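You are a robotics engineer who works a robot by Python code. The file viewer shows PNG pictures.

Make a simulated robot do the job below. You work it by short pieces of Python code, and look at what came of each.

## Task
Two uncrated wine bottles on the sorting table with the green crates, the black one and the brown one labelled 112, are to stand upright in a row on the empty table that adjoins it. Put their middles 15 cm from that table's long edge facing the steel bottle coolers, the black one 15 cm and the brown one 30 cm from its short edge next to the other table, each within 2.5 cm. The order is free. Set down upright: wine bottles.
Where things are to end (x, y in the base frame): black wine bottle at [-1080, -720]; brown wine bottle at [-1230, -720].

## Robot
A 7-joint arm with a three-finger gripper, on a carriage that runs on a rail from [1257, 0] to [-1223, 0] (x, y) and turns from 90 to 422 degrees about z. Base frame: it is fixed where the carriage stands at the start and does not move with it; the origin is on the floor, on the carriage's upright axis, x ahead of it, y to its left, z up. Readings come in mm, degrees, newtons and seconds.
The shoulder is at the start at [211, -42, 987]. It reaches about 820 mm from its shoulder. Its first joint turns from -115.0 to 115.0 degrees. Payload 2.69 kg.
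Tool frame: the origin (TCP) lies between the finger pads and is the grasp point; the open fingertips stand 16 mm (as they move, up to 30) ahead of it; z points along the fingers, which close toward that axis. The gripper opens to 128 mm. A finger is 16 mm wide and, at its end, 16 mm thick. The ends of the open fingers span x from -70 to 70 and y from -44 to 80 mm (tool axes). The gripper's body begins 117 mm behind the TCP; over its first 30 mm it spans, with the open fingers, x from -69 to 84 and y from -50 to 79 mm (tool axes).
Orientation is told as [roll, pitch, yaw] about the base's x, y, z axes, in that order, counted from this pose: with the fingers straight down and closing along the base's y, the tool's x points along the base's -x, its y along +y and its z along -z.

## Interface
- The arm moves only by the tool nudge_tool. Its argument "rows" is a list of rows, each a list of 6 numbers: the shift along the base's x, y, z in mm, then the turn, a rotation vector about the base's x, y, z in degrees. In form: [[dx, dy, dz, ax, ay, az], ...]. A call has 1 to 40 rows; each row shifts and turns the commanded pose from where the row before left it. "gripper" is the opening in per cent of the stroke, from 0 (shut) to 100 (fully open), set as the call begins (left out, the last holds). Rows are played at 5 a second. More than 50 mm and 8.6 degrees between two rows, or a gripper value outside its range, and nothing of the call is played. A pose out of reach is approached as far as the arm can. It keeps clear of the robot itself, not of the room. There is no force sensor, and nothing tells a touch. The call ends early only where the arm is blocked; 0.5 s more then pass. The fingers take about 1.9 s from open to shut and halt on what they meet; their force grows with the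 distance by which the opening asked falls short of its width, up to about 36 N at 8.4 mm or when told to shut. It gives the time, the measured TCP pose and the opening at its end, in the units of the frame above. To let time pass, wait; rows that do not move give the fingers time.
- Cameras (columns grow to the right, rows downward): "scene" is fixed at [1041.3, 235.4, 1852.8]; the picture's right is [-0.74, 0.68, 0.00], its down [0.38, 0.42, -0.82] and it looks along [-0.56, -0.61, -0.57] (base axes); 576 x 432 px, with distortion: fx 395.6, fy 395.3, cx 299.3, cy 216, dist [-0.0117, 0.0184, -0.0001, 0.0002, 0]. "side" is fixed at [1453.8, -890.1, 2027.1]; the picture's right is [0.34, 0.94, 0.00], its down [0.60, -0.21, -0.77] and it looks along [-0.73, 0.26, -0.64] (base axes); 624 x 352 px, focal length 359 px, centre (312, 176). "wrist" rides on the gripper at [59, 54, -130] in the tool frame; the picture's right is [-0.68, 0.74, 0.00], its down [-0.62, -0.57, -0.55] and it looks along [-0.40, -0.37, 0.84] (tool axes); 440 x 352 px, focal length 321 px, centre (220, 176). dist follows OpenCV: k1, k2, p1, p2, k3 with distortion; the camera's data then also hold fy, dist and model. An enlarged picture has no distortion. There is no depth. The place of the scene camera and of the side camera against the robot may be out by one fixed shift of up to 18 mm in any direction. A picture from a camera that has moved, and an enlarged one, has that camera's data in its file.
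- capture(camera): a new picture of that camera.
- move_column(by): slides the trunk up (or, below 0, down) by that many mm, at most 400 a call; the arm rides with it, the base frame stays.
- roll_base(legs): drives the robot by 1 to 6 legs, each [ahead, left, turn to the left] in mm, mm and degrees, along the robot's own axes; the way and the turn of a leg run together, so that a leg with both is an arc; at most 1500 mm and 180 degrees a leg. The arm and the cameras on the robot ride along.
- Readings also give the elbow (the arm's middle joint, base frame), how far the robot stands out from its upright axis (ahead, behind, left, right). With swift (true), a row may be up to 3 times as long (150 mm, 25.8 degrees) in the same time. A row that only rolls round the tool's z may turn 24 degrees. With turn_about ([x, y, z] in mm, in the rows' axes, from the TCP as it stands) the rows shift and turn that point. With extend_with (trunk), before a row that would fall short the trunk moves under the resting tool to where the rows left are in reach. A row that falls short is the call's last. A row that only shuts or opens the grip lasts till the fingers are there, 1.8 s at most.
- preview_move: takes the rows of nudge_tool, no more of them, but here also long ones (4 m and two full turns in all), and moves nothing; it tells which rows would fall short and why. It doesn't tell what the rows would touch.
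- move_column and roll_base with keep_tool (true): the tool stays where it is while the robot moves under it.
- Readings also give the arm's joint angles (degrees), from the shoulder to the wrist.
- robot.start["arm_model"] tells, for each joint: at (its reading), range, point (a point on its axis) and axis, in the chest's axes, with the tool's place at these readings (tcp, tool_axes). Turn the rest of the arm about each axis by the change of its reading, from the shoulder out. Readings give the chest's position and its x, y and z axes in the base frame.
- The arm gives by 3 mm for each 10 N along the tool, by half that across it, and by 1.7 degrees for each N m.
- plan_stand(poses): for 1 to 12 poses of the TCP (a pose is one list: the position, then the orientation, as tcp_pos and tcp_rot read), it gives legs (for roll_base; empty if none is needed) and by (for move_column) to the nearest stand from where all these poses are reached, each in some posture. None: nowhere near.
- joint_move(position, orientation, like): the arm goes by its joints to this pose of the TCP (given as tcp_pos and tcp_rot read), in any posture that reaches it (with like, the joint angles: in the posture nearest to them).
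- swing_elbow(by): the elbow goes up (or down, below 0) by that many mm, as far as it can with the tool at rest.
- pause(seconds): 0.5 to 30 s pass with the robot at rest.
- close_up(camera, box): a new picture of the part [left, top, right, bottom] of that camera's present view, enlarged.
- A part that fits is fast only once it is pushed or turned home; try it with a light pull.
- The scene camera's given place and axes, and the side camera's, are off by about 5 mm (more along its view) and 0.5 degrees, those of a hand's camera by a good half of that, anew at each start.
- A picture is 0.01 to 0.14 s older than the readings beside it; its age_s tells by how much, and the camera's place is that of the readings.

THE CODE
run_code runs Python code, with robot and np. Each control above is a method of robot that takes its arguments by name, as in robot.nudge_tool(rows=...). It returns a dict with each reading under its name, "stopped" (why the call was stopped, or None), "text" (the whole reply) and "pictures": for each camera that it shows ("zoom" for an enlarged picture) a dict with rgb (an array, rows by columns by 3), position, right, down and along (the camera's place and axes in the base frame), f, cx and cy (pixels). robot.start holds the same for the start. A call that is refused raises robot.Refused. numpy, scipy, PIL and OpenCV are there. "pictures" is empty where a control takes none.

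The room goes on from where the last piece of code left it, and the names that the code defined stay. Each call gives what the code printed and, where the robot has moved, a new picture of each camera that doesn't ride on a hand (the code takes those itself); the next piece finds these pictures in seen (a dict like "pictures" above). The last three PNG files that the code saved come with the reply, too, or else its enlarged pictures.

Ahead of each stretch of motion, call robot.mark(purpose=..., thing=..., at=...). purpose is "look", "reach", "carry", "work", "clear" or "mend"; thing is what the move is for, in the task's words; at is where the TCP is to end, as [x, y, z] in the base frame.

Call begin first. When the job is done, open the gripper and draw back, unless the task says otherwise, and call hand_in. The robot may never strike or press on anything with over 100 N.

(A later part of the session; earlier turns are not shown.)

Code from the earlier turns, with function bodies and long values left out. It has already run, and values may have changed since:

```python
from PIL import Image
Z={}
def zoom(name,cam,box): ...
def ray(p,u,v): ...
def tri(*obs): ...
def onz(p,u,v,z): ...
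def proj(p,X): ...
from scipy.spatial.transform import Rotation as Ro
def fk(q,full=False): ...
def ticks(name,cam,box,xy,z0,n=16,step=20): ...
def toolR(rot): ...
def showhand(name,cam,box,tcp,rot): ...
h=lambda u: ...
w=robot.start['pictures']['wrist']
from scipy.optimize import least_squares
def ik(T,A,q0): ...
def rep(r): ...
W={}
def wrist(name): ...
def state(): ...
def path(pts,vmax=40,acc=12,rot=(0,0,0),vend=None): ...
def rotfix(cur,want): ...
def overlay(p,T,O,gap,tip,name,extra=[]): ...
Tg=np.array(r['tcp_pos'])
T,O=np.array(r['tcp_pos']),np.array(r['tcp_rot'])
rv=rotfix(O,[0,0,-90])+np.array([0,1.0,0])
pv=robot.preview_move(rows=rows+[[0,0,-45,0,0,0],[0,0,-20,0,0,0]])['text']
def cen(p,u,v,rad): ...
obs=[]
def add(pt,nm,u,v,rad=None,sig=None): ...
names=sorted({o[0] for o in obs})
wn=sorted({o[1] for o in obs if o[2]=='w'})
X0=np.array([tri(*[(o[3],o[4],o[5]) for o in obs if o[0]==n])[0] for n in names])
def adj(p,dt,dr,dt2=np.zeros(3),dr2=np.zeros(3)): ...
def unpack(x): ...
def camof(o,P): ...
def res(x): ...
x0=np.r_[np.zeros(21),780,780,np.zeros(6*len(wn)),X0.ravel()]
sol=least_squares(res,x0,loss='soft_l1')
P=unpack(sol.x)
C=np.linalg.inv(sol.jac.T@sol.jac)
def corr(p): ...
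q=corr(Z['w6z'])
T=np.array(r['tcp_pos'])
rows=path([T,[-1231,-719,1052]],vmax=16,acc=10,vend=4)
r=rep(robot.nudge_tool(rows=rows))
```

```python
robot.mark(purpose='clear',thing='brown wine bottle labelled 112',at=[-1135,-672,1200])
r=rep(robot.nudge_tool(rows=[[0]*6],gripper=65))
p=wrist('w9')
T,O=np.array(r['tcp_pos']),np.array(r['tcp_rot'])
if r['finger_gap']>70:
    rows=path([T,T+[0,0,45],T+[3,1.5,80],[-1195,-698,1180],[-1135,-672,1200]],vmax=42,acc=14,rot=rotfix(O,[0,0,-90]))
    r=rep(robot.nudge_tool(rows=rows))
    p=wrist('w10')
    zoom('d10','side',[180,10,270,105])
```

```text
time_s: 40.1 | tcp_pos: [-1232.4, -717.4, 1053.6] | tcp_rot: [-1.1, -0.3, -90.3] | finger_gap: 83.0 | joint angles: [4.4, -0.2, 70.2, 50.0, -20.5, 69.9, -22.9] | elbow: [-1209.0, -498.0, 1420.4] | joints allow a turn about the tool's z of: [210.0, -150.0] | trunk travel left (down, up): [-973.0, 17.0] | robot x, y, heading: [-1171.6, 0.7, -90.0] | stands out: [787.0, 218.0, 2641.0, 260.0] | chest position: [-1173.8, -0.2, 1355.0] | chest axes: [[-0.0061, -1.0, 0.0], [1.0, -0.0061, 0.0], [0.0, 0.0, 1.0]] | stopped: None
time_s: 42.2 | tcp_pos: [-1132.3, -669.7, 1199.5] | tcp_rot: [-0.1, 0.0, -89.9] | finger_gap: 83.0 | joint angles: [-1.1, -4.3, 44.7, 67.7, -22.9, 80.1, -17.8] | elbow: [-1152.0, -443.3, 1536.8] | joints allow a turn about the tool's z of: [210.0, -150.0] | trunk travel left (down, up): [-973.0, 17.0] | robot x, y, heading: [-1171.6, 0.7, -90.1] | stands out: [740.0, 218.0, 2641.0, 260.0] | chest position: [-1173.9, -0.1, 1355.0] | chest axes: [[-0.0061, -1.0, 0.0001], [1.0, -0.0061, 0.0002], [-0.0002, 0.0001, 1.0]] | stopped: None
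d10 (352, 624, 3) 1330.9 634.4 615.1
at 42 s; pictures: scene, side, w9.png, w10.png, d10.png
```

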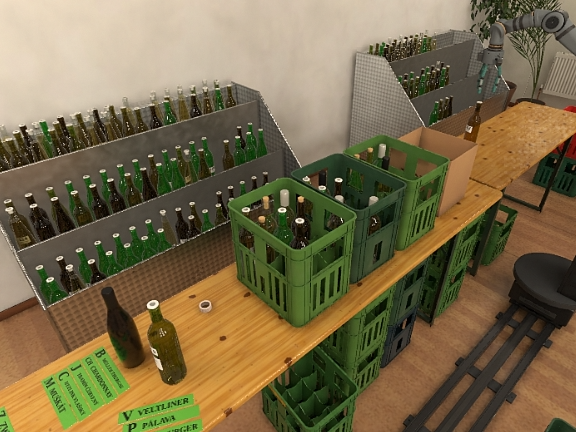

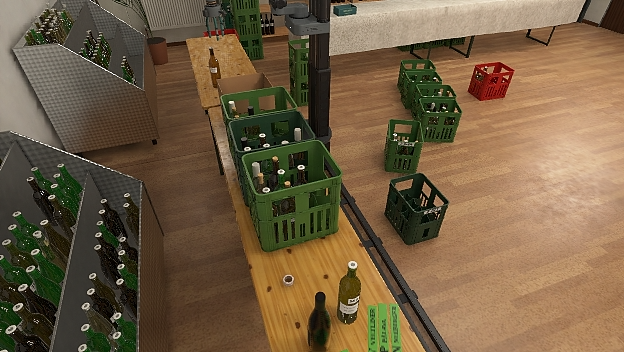

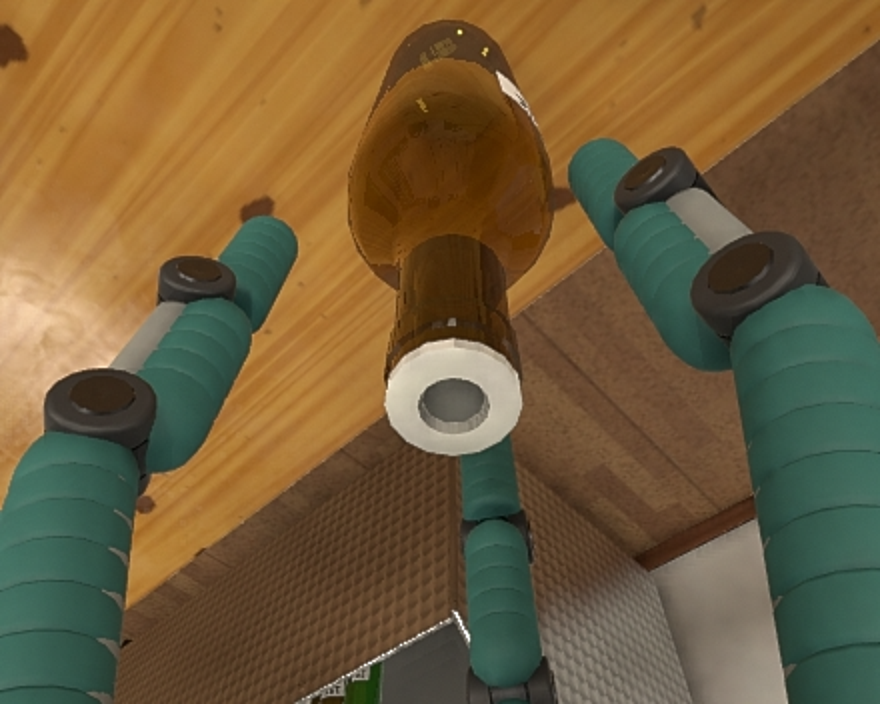

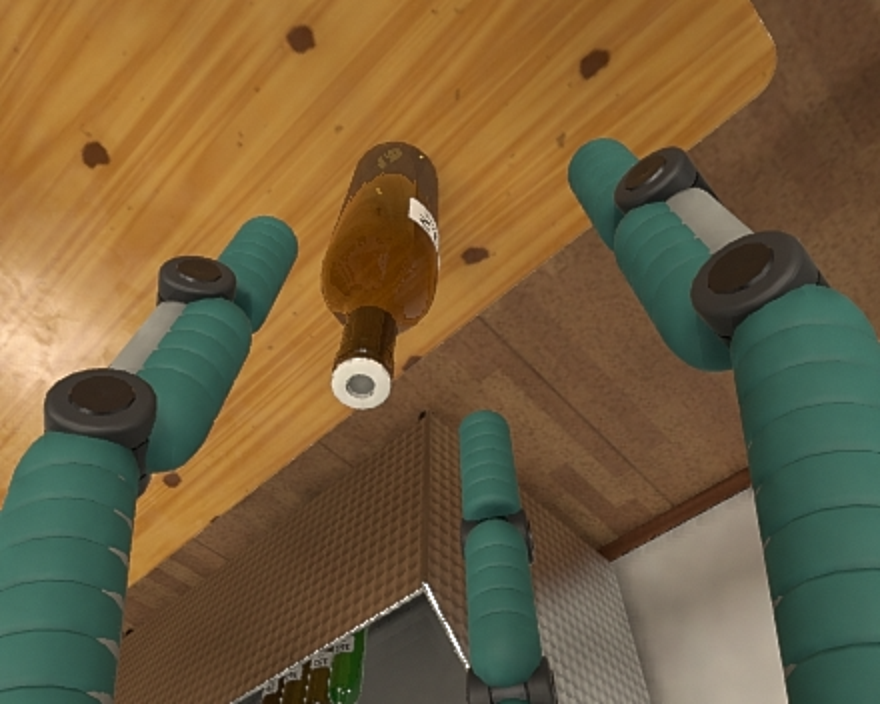

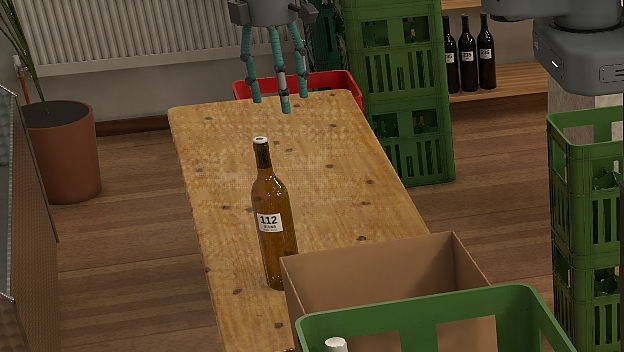

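```python
print('brown cap',onz(corr(W['w10']),h(361),h(383),1078.6))
robot.mark(purpose='reach',thing='black wine bottle',at=[912,-672,1049])
r=rep(robot.roll_base(legs=[[0,1500,0],[0,548,0]]))
p=wrist('w11')
T,O=np.array(r['tcp_pos']),np.array(r['tcp_rot'])
overlay(corr(p),T,O,83,27,'o.png',[([911.9,-671.6,1074.2],15.5),([911.9,-671.6,776],39)])
```

```text
brown cap [-1230.6  -717.9  1078.6]
time_s: 52.8 | tcp_pos: [911.2, -671.4, 1198.9] | tcp_rot: [-0.1, 0.1, -90.8] | finger_gap: 83.0 | joint angles: [-1.1, -4.3, 44.7, 67.6, -22.9, 80.2, -17.9] | elbow: [895.1, -443.6, 1535.7] | trunk travel left (down, up): [-973.0, 17.0] | robot x, y, heading: [879.6, -0.5, -91.4] | stands out: [740.0, 218.0, 589.0, 2316.0] | chest position: [880.7, 0.3, 1354.8] | chest axes: [[-0.0225, -0.9997, 0.0], [0.9997, -0.0225, -0.0004], [0.0004, 0.0, 1.0]] | stopped: None
at 53 s; pictures: scene, side, w11.png, o.png
```

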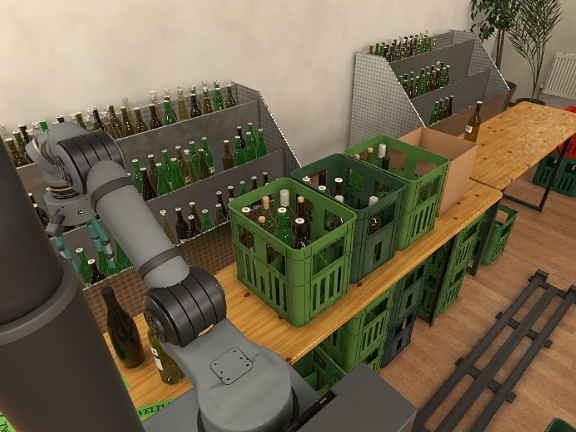

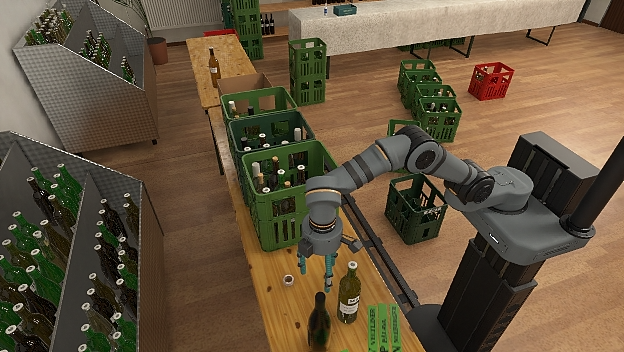

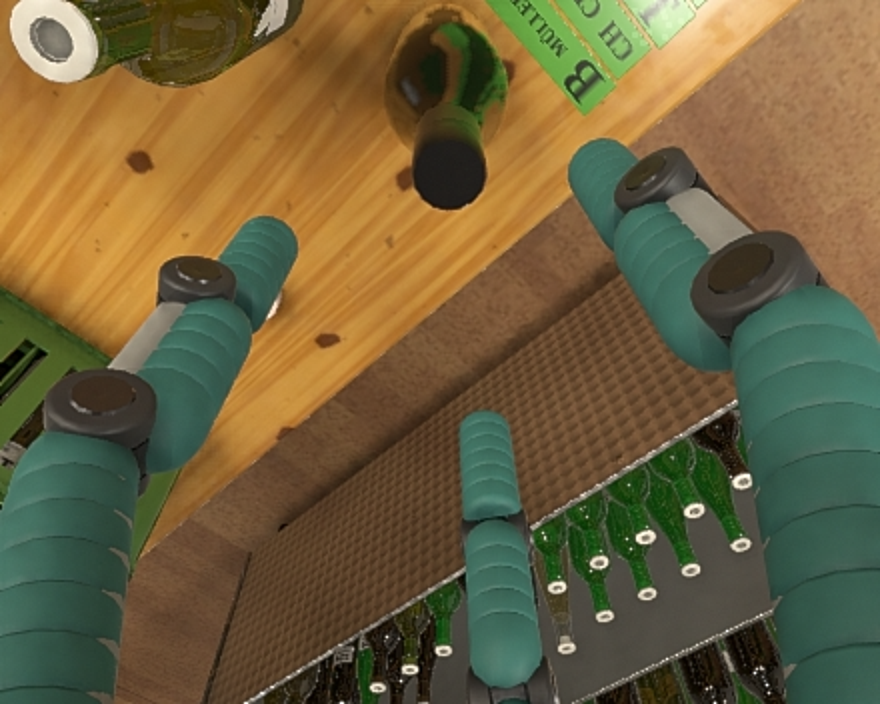

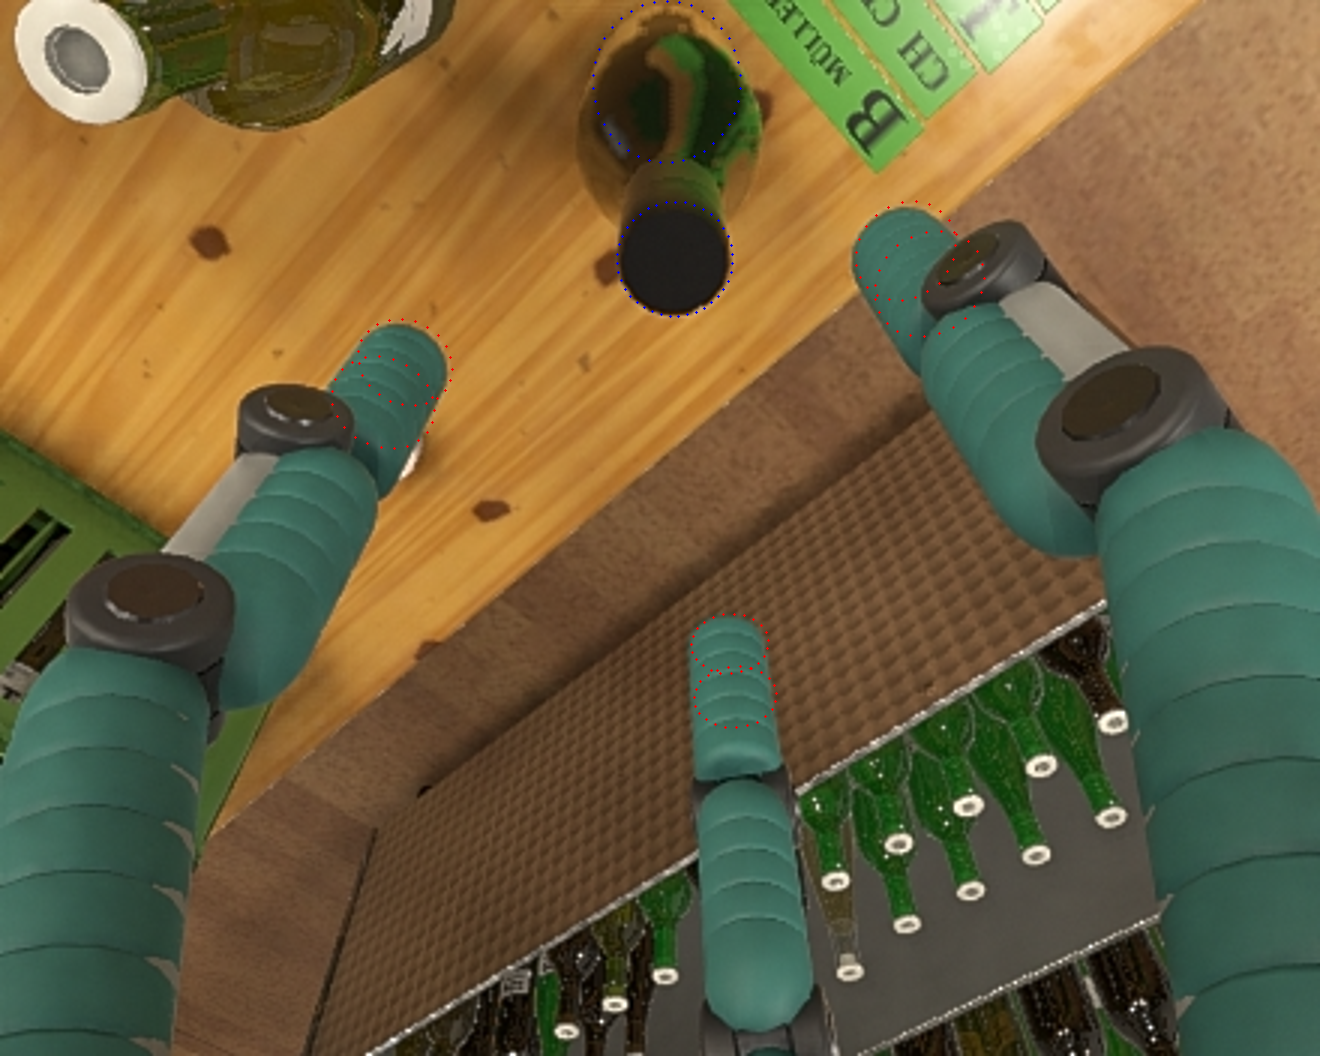

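```python
rows=path([T,[911.6,-671.5,1050]],vmax=40,acc=14,vend=10)
r=rep(robot.nudge_tool(rows=rows))
r=rep(robot.nudge_tool(rows=[[0]*6],gripper=0))
p=wrist('w12')
zoom('d12','side',[285,245,365,352])
```

```text
time_s: 54.5 | tcp_pos: [912.3, -670.6, 1050.6] | tcp_rot: [-0.1, 0.2, -90.9] | finger_gap: 83.0 | joint angles: [-1.5, -3.8, 59.7, 75.2, -14.0, 52.7, -8.9] | elbow: [898.3, -479.7, 1468.8] | joints allow a turn about the tool's z of: [190.0, -160.0] | trunk travel left (down, up): [-973.0, 17.0] | robot x, y, heading: [879.8, -0.5, -91.4] | stands out: [740.0, 218.0, 589.0, 2316.0] | chest position: [880.4, 0.1, 1354.8] | chest axes: [[-0.0226, -0.9997, -0.0002], [0.9997, -0.0226, 0.0], [0.0, -0.0002, 1.0]] | stopped: None
time_s: 55.9 | tcp_pos: [912.1, -669.7, 1050.0] | tcp_rot: [-0.1, 0.0, -90.8] | finger_gap: 28.8 | joint angles: [-1.5, -3.8, 59.6, 75.4, -13.9, 52.4, -8.8] | elbow: [898.9, -480.7, 1470.3] | joints allow a turn about the tool's z of: [190.0, -160.0] | trunk travel left (down, up): [-973.0, 17.0] | robot x, y, heading: [879.8, -0.5, -91.4] | stands out: [740.0, 218.0, 589.0, 2316.0] | chest position: [880.4, 0.1, 1354.8] | chest axes: [[-0.0226, -0.9997, -0.0002], [0.9997, -0.0226, 0.0], [0.0, -0.0002, 1.0]] | stopped: None
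d12 (352, 624, 3) 1181.6 269.2 -227.0
at 56 s; pictures: scene, side, w12.png, d12.png
```

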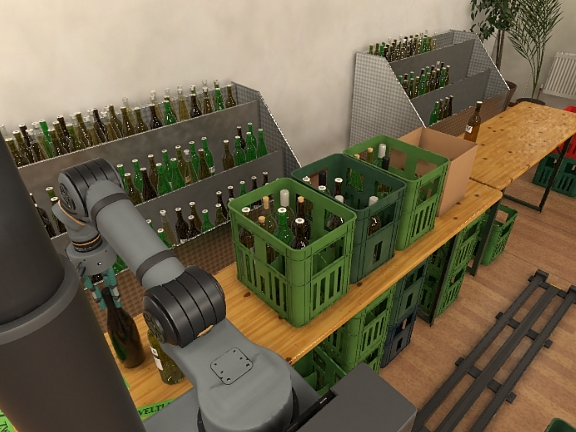

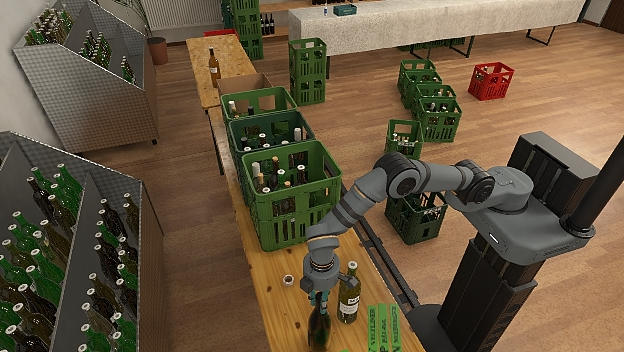

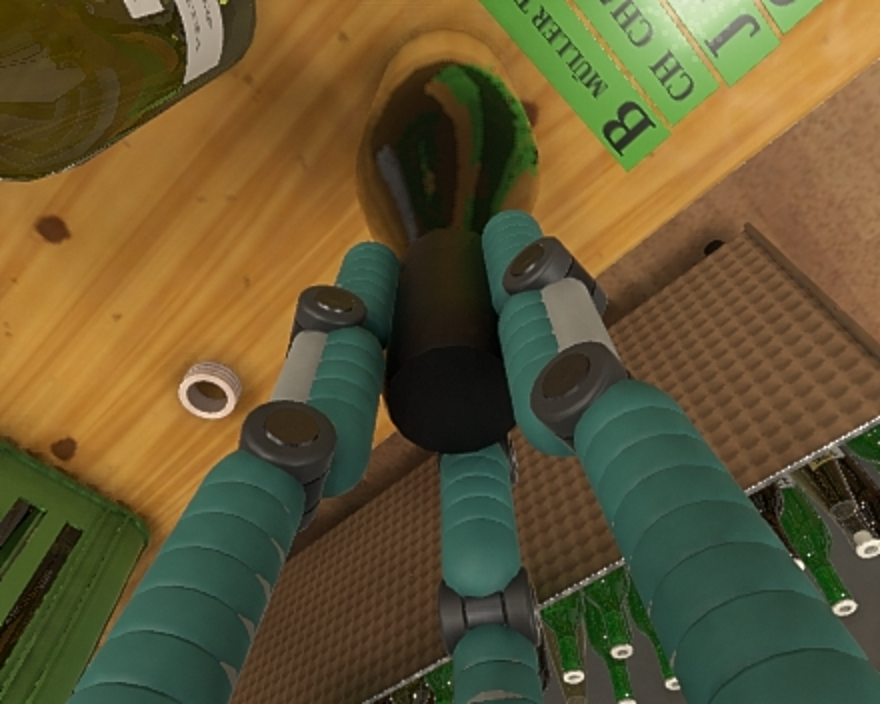

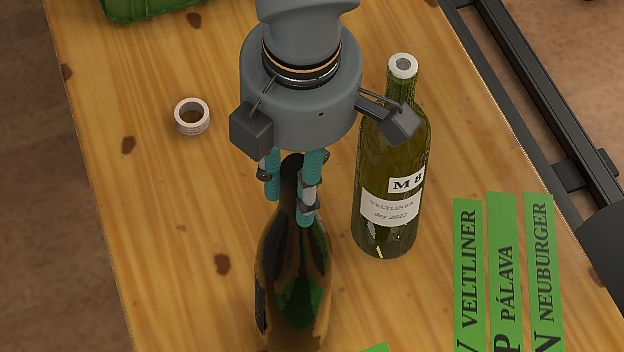

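```python
Tg2=np.array(r['tcp_pos'])
robot.mark(purpose='carry',thing='black wine bottle',at=[-1080,-720,1050])
r=rep(robot.nudge_tool(rows=[[0,0,8,0,0,0],[0,0,16,0,0,0],[0,0,12,0,0,0]]))
p=wrist('w13')
zoom('d13','side',[285,245,365,352])
```

```text
time_s: 57.7 | tcp_pos: [910.3, -672.6, 1085.7] | tcp_rot: [-0.1, 0.2, -90.8] | finger_gap: 28.8 | joint angles: [-1.3, -4.0, 55.1, 75.3, -15.6, 58.1, -10.6] | elbow: [895.3, -472.9, 1491.2] | joints allow a turn about the tool's z of: [200.0, -160.0] | trunk travel left (down, up): [-973.0, 17.0] | robot x, y, heading: [879.8, -0.5, -91.4] | stands out: [741.0, 218.0, 589.0, 2316.0] | chest position: [880.5, -1.6, 1355.9] | chest axes: [[-0.0226, -0.9997, -0.0012], [0.9997, -0.0226, -0.0001], [0.0001, -0.0012, 1.0]] | stopped: None
d13 (352, 624, 3) 1181.6 269.2 -227.0
at 58 s; pictures: scene, side, w13.png, d13.png
```

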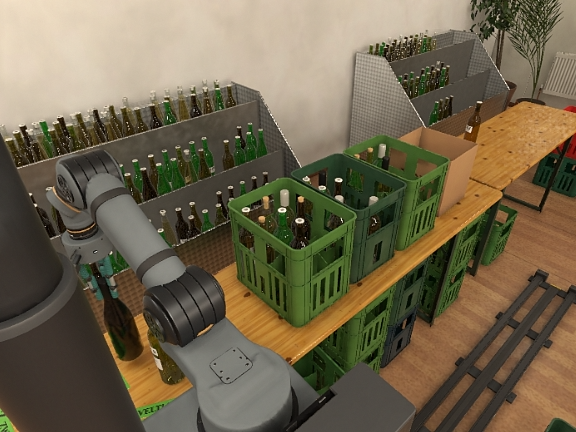

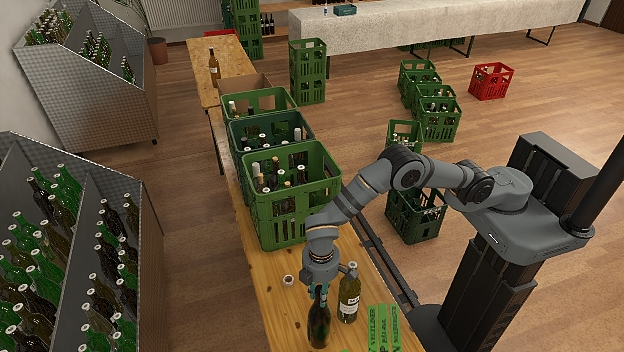

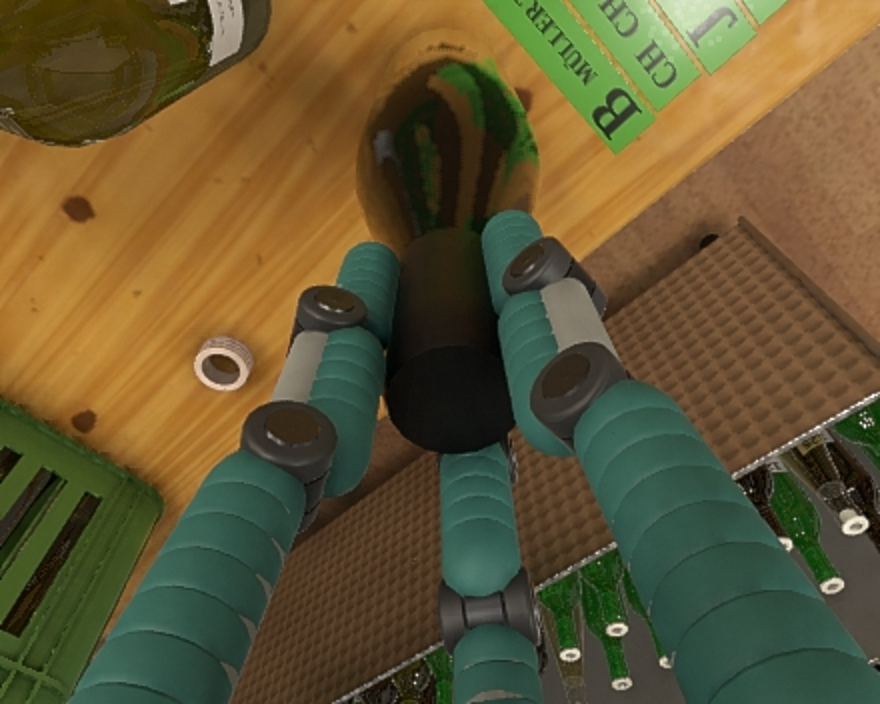

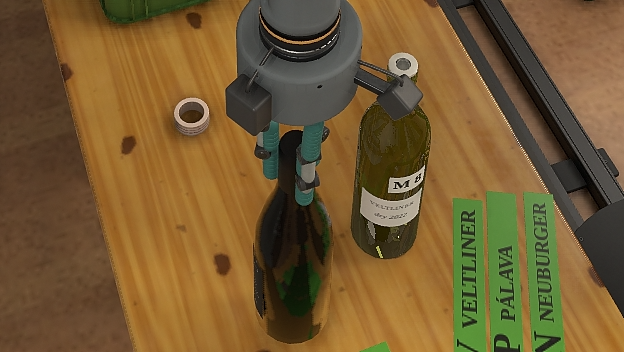

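```python
T=np.array(r['tcp_pos'])
rows=path([T,[908,-666,1230],[898,-612,1370],[885,-535,1458]],vmax=42,acc=12)
pv=robot.preview_move(rows=rows)['text'];print(pv)
if 'every row' in pv:
    r=rep(robot.nudge_tool(rows=rows))
    p=wrist('w14')
```

```text
every row is in reach
time_s: 61.5 | tcp_pos: [884.0, -533.4, 1458.4] | tcp_rot: [-0.1, 0.2, -90.8] | finger_gap: 28.8 | joint angles: [2.3, -6.4, 15.8, 53.2, -57.7, 144.8, -53.9] | elbow: [875.9, -325.4, 1622.9] | joints allow a turn about the tool's z of: [250.0, -120.0] | trunk travel left (down, up): [-973.0, 17.0] | robot x, y, heading: [879.8, -0.5, -91.4] | stands out: [603.0, 218.0, 589.0, 2316.0] | chest position: [880.3, -1.2, 1355.9] | chest axes: [[-0.0226, -0.9997, -0.0009], [0.9997, -0.0226, 0.0001], [-0.0001, -0.0009, 1.0]] | stopped: None
at 62 s; pictures: scene, side, w14.png
```

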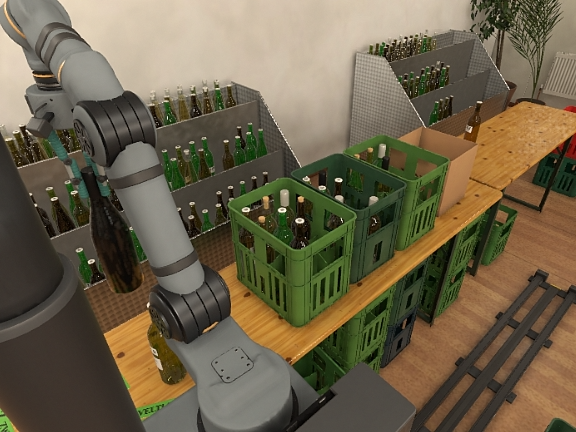

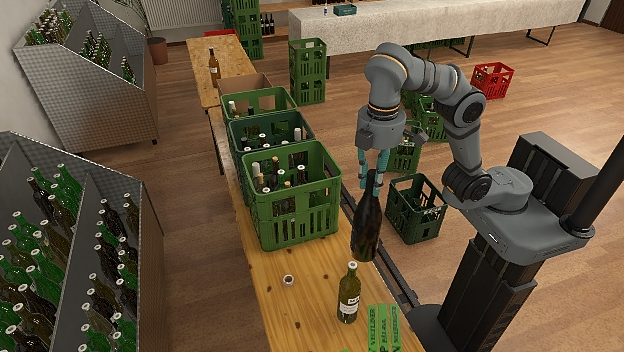

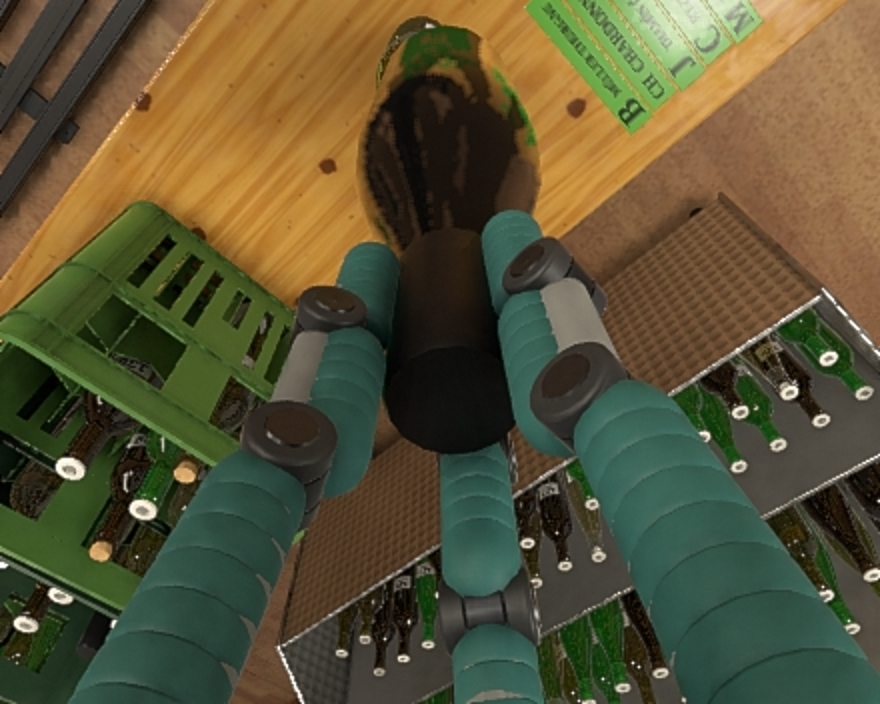

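```python
r=rep(robot.roll_base(legs=[[0,-1500,0],[0,-466,0]]))
p=wrist('w15')
T,O=np.array(r['tcp_pos']),np.array(r['tcp_rot'])
overlay(corr(p),T,O,28.8,29,'o.png',[(T+[0,0,24],15.5),(T+[0,0,-274],39),([-1230.6,-717.9,1078.6],14.5)])
```

```text
time_s: 71.3 | tcp_pos: [-1106.1, -532.8, 1458.6] | tcp_rot: [0.0, 0.1, -91.2] | finger_gap: 28.8 | joint angles: [2.2, -6.4, 15.6, 53.5, -57.3, 144.2, -53.5] | elbow: [-1112.2, -326.7, 1621.2] | trunk travel left (down, up): [-973.0, 17.0] | robot x, y, heading: [-1102.3, 2.6, -91.6] | stands out: [602.0, 218.0, 2575.0, 331.0] | chest position: [-1109.5, -0.6, 1355.3] | chest axes: [[-0.0259, -0.9997, -0.0006], [0.9997, -0.0259, 0.0023], [-0.0024, -0.0006, 1.0]] | stopped: None
at 71 s; pictures: scene, side, w15.png, o.png
```

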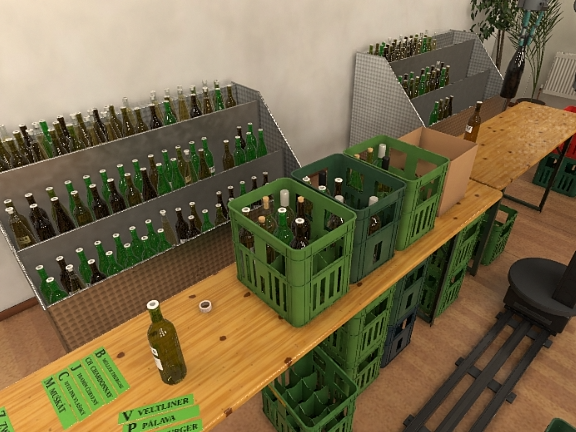

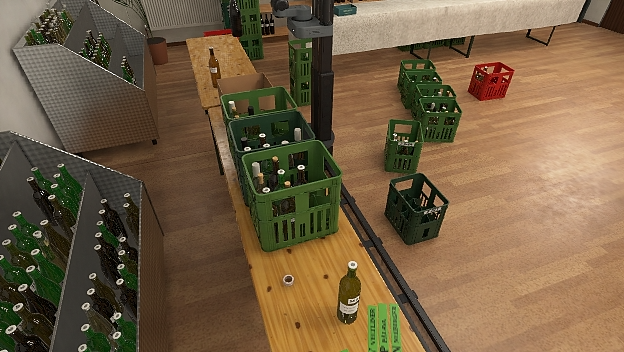

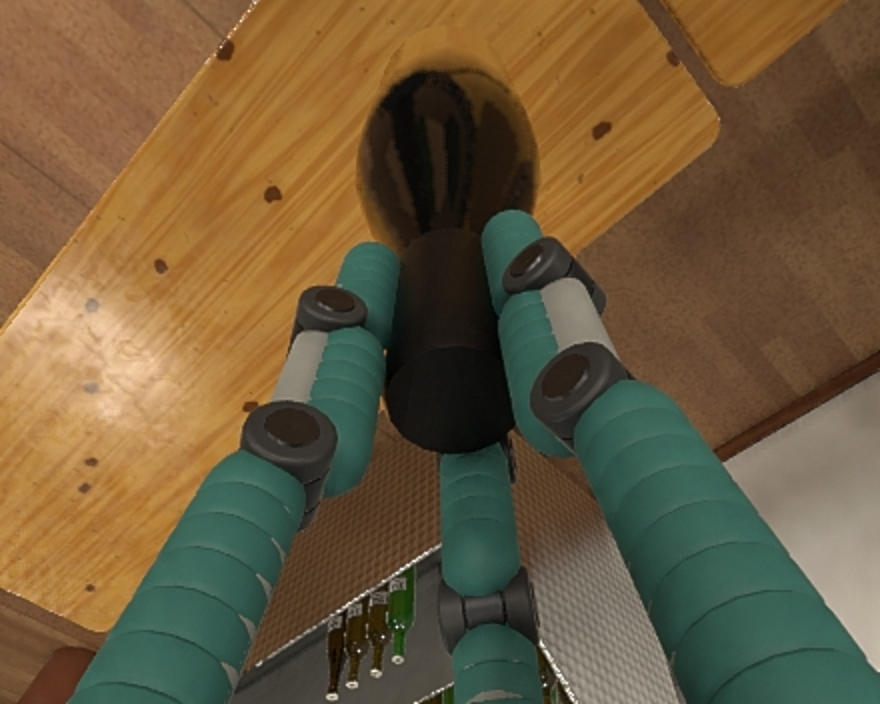

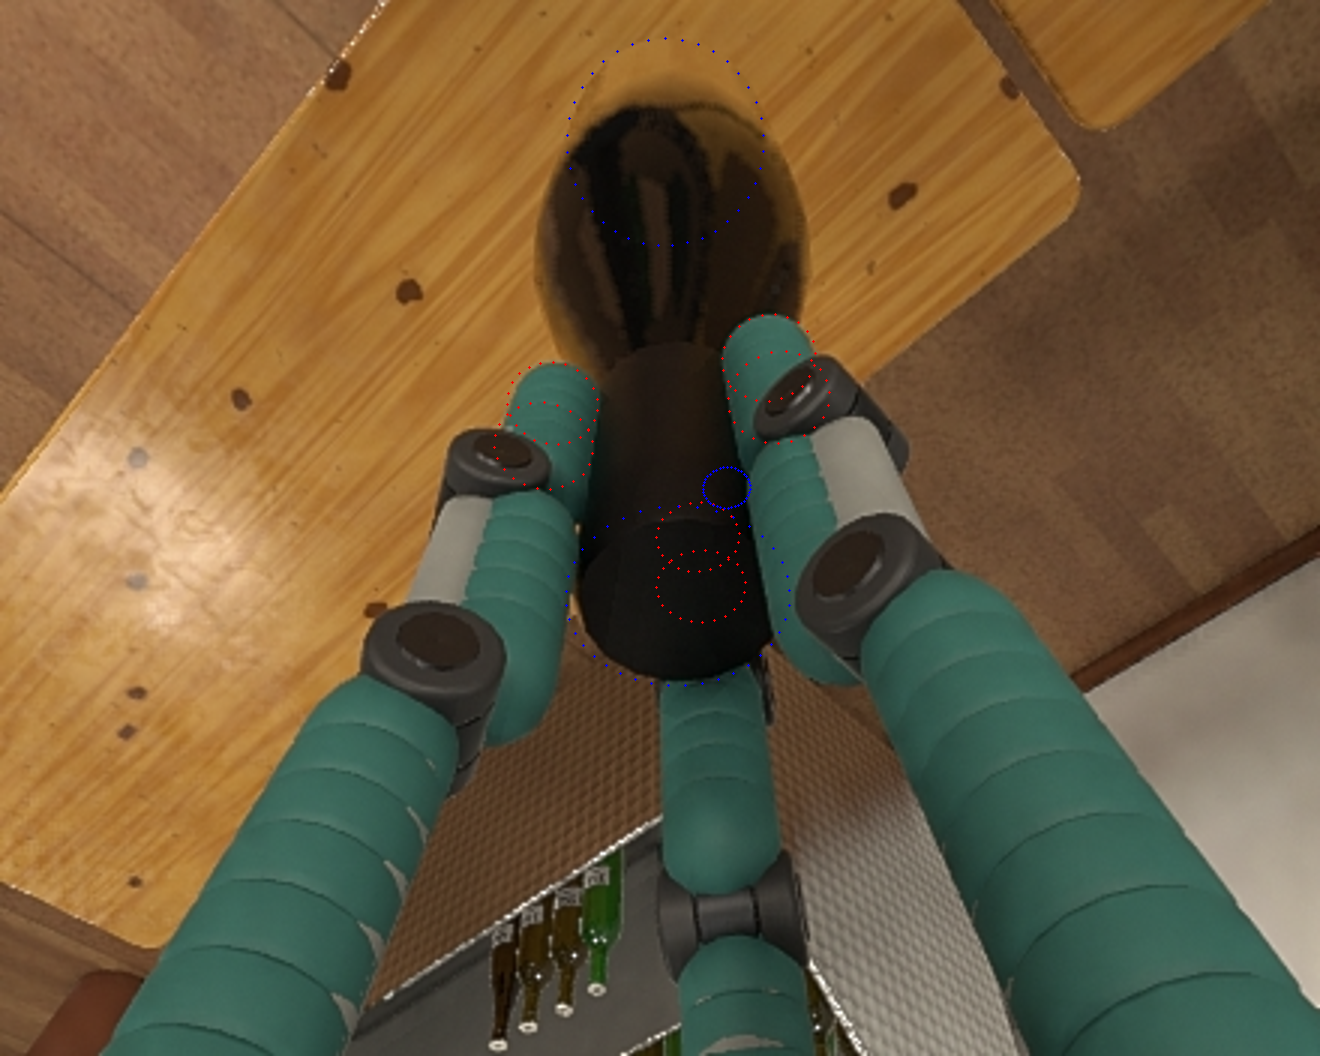

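```python
print(onz(corr(p),h(602),h(130),776),onz(corr(p),h(273),h(194),776))
rows=path([T,[-1094,-615,1370],[-1084,-692,1225],[-1081,-718,1110],[-1081,-719,1048.5]],vmax=42,acc=12,vend=4,rot=rotfix(O,[0,0,O[2]]))
print(np.array(rows)[:,:3].round(1).tolist())
pv=robot.preview_move(rows=rows)['text'];print(pv)
if 'every row' in pv:
    r=rep(robot.nudge_tool(rows=rows))
    p=wrist('w16')
    zoom('d16','side',[180,15,270,110])
    zoom('s16','scene',[430,60,530,170])
```

```text
[-1045.9  -756.5   776. ] [-1402.1  -525.1   776. ]
[[1.3, -8.3, -7.3], [2.4, -16.2, -15.1], [3.5, -23.3, -23.8], [3.6, -25.0, -29.7], [3.1, -22.4, -31.8], [2.8, -20.8, -33.0], [2.4, -18.8, -34.2], [2.0, -16.1, -35.5], [1.5, -12.1, -35.1], [1.2, -9.7, -32.0], [0.8, -7.2, -28.9], [0.4, -4.2, -25.7], [0.1, -1.3, -22.3], [0.0, -0.4, -18.6], [0.0, -0.2, -14.9], [0.0, -0.1, -11.2], [0.0, -0.0, -7.4], [0.0, -0.0, -3.7]]
every row is in reach
time_s: 75.3 | tcp_pos: [-1077.7, -719.6, 1051.7] | tcp_rot: [-0.1, 0.0, -91.1] | finger_gap: 28.8 | joint angles: [-2.1, -2.7, 70.9, 48.7, -19.9, 71.0, -15.1] | elbow: [-1088.7, -500.0, 1416.3] | joints allow a turn about the tool's z of: [200.0, -160.0] | trunk travel left (down, up): [-973.0, 17.0] | robot x, y, heading: [-1102.3, 2.6, -91.6] | stands out: [788.0, 218.0, 2575.0, 331.0] | chest position: [-1106.0, -0.2, 1355.8] | chest axes: [[-0.0259, -0.9997, -0.0003], [0.9997, -0.0259, -0.0001], [0.0001, -0.0003, 1.0]] | stopped: None
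d16 (352, 624, 3) 1330.9 634.4 596.5
s16 (435, 576, 3) 1562.0 -426.5 617.2
at 75 s; pictures: scene, side, w16.png, d16.png, s16.png
```

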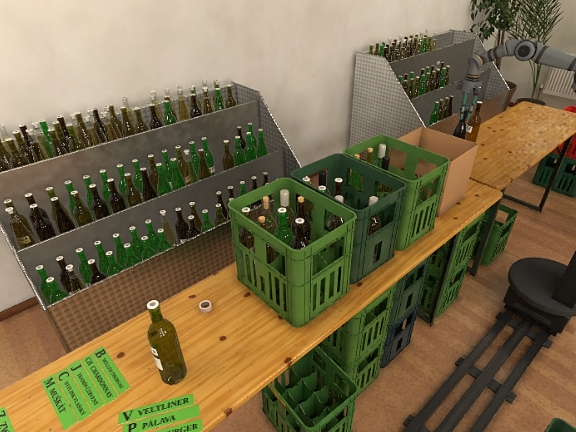

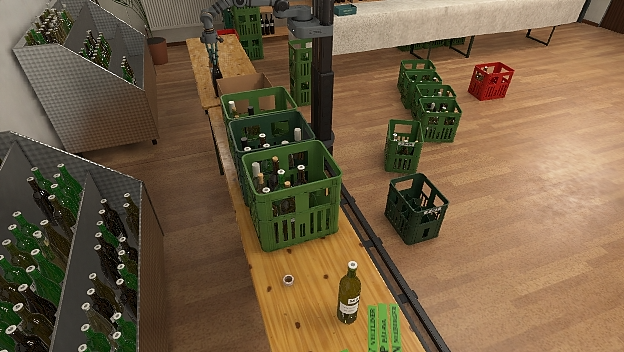

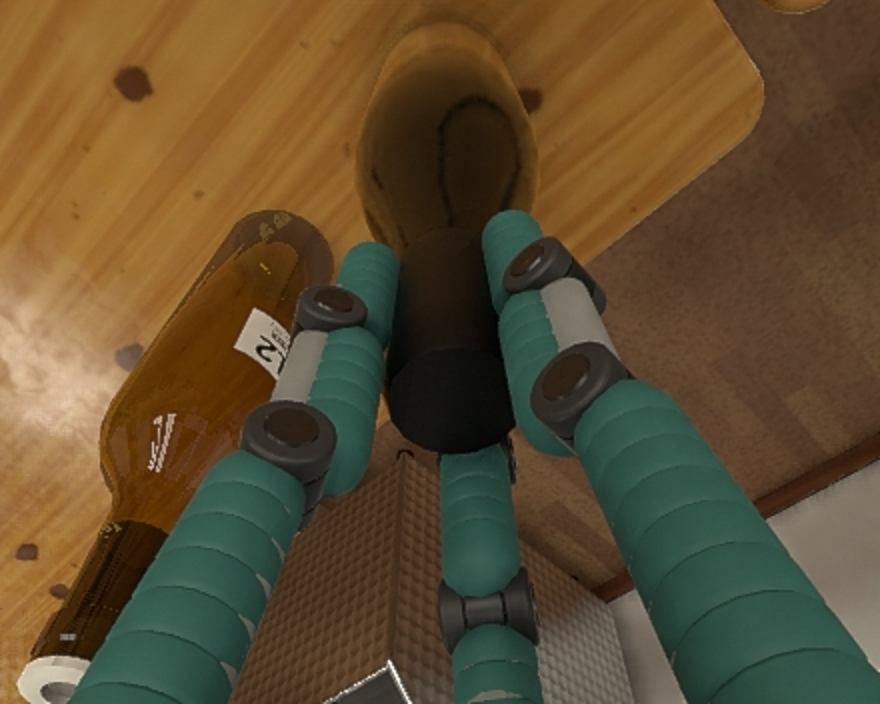

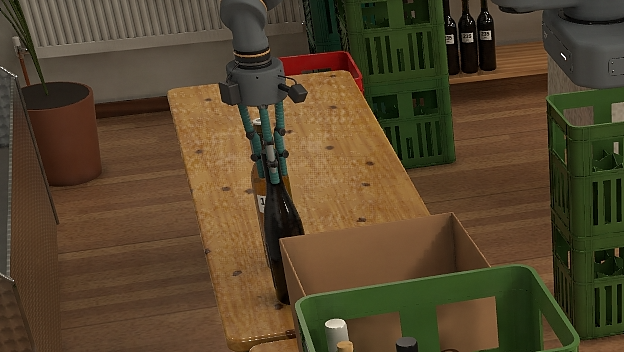

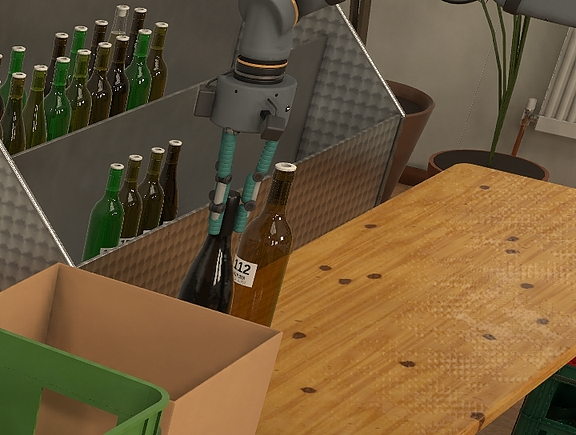

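```python
robot.mark(purpose='clear',thing='black wine bottle',at=[-1080,-610,1240])
r=rep(robot.nudge_tool(rows=[[0]*6],gripper=65))
T,O=np.array(r['tcp_pos']),np.array(r['tcp_rot'])
if r['finger_gap']>70:
    rows=path([T,T+[0,0,45],T+[0,3,85],[-1079,-675,1195],[-1080,-610,1240]],vmax=42,acc=14)
    r=rep(robot.nudge_tool(rows=rows,gripper=100))
    p=wrist('w17')
    zoom('d17','side',[180,15,270,110])
    zoom('s17','scene',[430,60,530,170])
```

```text
time_s: 77.2 | tcp_pos: [-1077.3, -721.5, 1051.2] | tcp_rot: [-0.3, -0.2, -91.2] | finger_gap: 83.3 | joint angles: [-2.2, -2.7, 71.6, 47.5, -20.1, 71.5, -15.3] | elbow: [-1089.9, -500.4, 1412.5] | joints allow a turn about the tool's z of: [200.0, -150.0] | trunk travel left (down, up): [-973.0, 17.0] | robot x, y, heading: [-1102.3, 2.6, -91.6] | stands out: [789.0, 219.0, 2575.0, 331.0] | chest position: [-1106.1, 0.1, 1355.7] | chest axes: [[-0.0259, -0.9997, 0.0], [0.9997, -0.0259, 0.0], [0.0, -0.0001, 1.0]] | stopped: None
time_s: 79.3 | tcp_pos: [-1081.0, -610.4, 1239.3] | tcp_rot: [-0.2, -0.2, -91.2] | finger_gap: 127.8 | joint angles: [-0.4, -5.5, 28.7, 87.6, -21.1, 74.7, -15.3] | elbow: [-1093.4, -383.4, 1592.3] | joints allow a turn about the tool's z of: [200.0, -160.0] | trunk travel left (down, up): [-973.0, 17.0] | robot x, y, heading: [-1102.3, 2.6, -91.6] | stands out: [689.0, 219.0, 2575.0, 331.0] | chest position: [-1106.1, 0.3, 1355.6] | chest axes: [[-0.0259, -0.9997, 0.0001], [0.9997, -0.0259, 0.0], [0.0, 0.0001, 1.0]] | stopped: None
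d17 (352, 624, 3) 1330.9 634.4 596.5
s17 (435, 576, 3) 1562.0 -426.5 617.2
at 79 s; pictures: scene, side, w17.png, d17.png, s17.png
```

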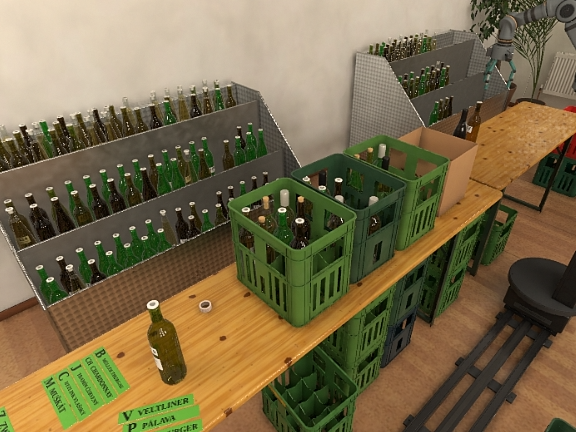

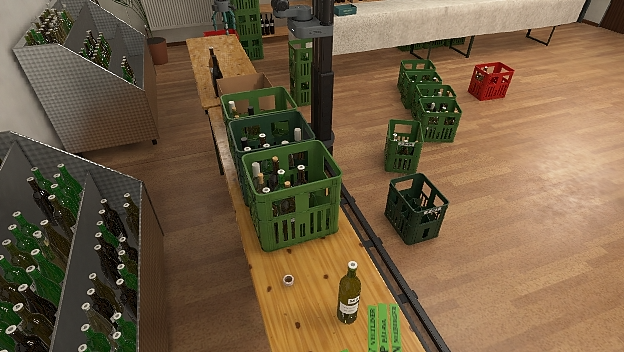

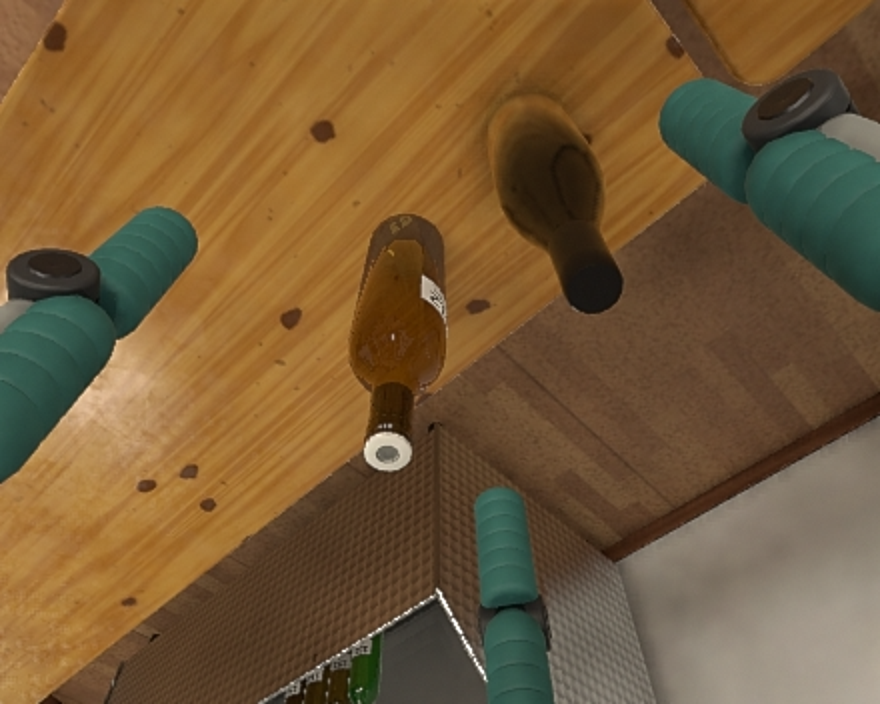

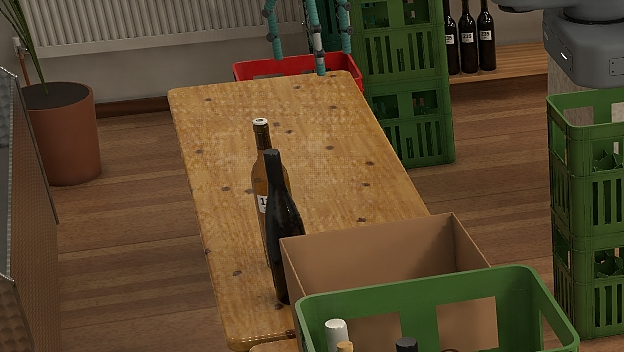

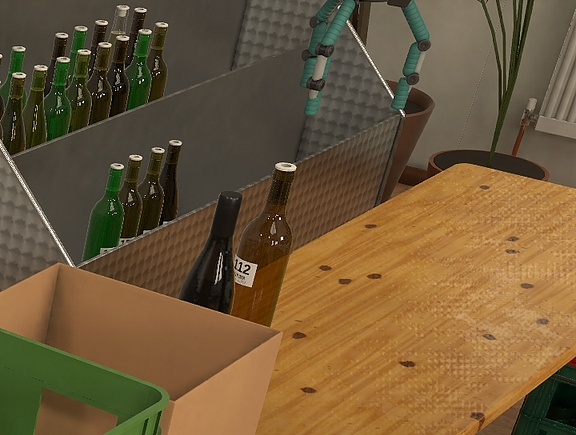

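```python
q=corr(W['w17'])
print('brown',onz(q,h(388),h(451),1078.6),'black',onz(q,h(594),h(283),1074.2))
print('long edge',[onz(q,h(u),h(v),776) for u,v in[(500,343),(660,220)]],'short edge',[onz(q,h(u),h(v),776) for u,v in[(652,3),(698,70)]])
zoom('d_b2','side',[275,250,385,352])
a=np.hstack([robot.start['pictures']['scene']['rgb'],seen['scene']['rgb']]);Image.fromarray(a).save('cmp.png')
```

```text
brown [-1230.3  -716.9  1078.6] black [-1073.9  -714.3  1074.2]
long edge [array([-1240.3,  -868.7,   776. ]), array([-1034.6,  -870.3,   776. ])] short edge [array([-934.8, -707.2,  776. ]), array([-935. , -777.6,  776. ])]
d_b2 (352, 624, 3) 1239.5 249.9 -255.4
at 79 s; pictures: d_b2.png, cmp.png
```

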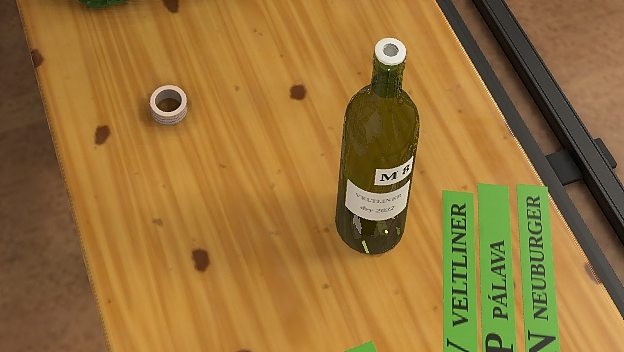

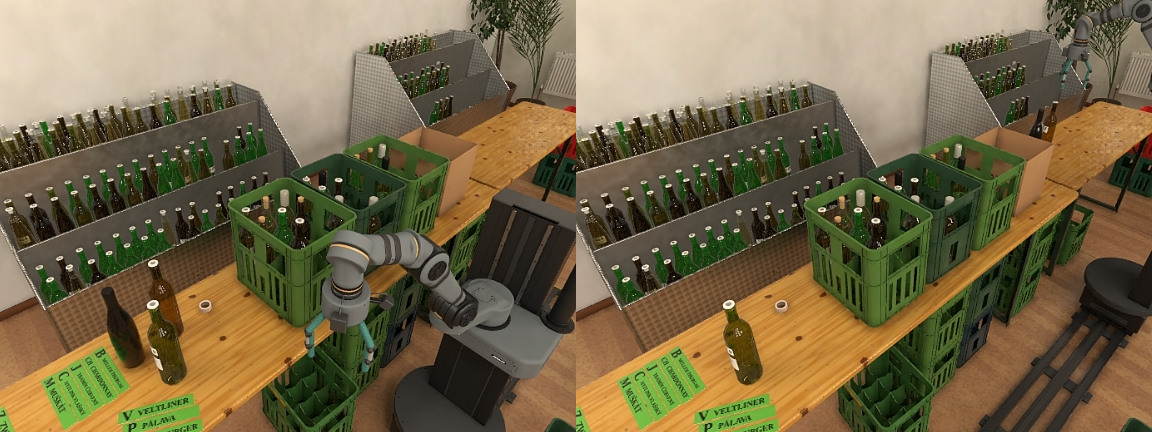

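Request:
hand_in()

```text
Handed in.
```

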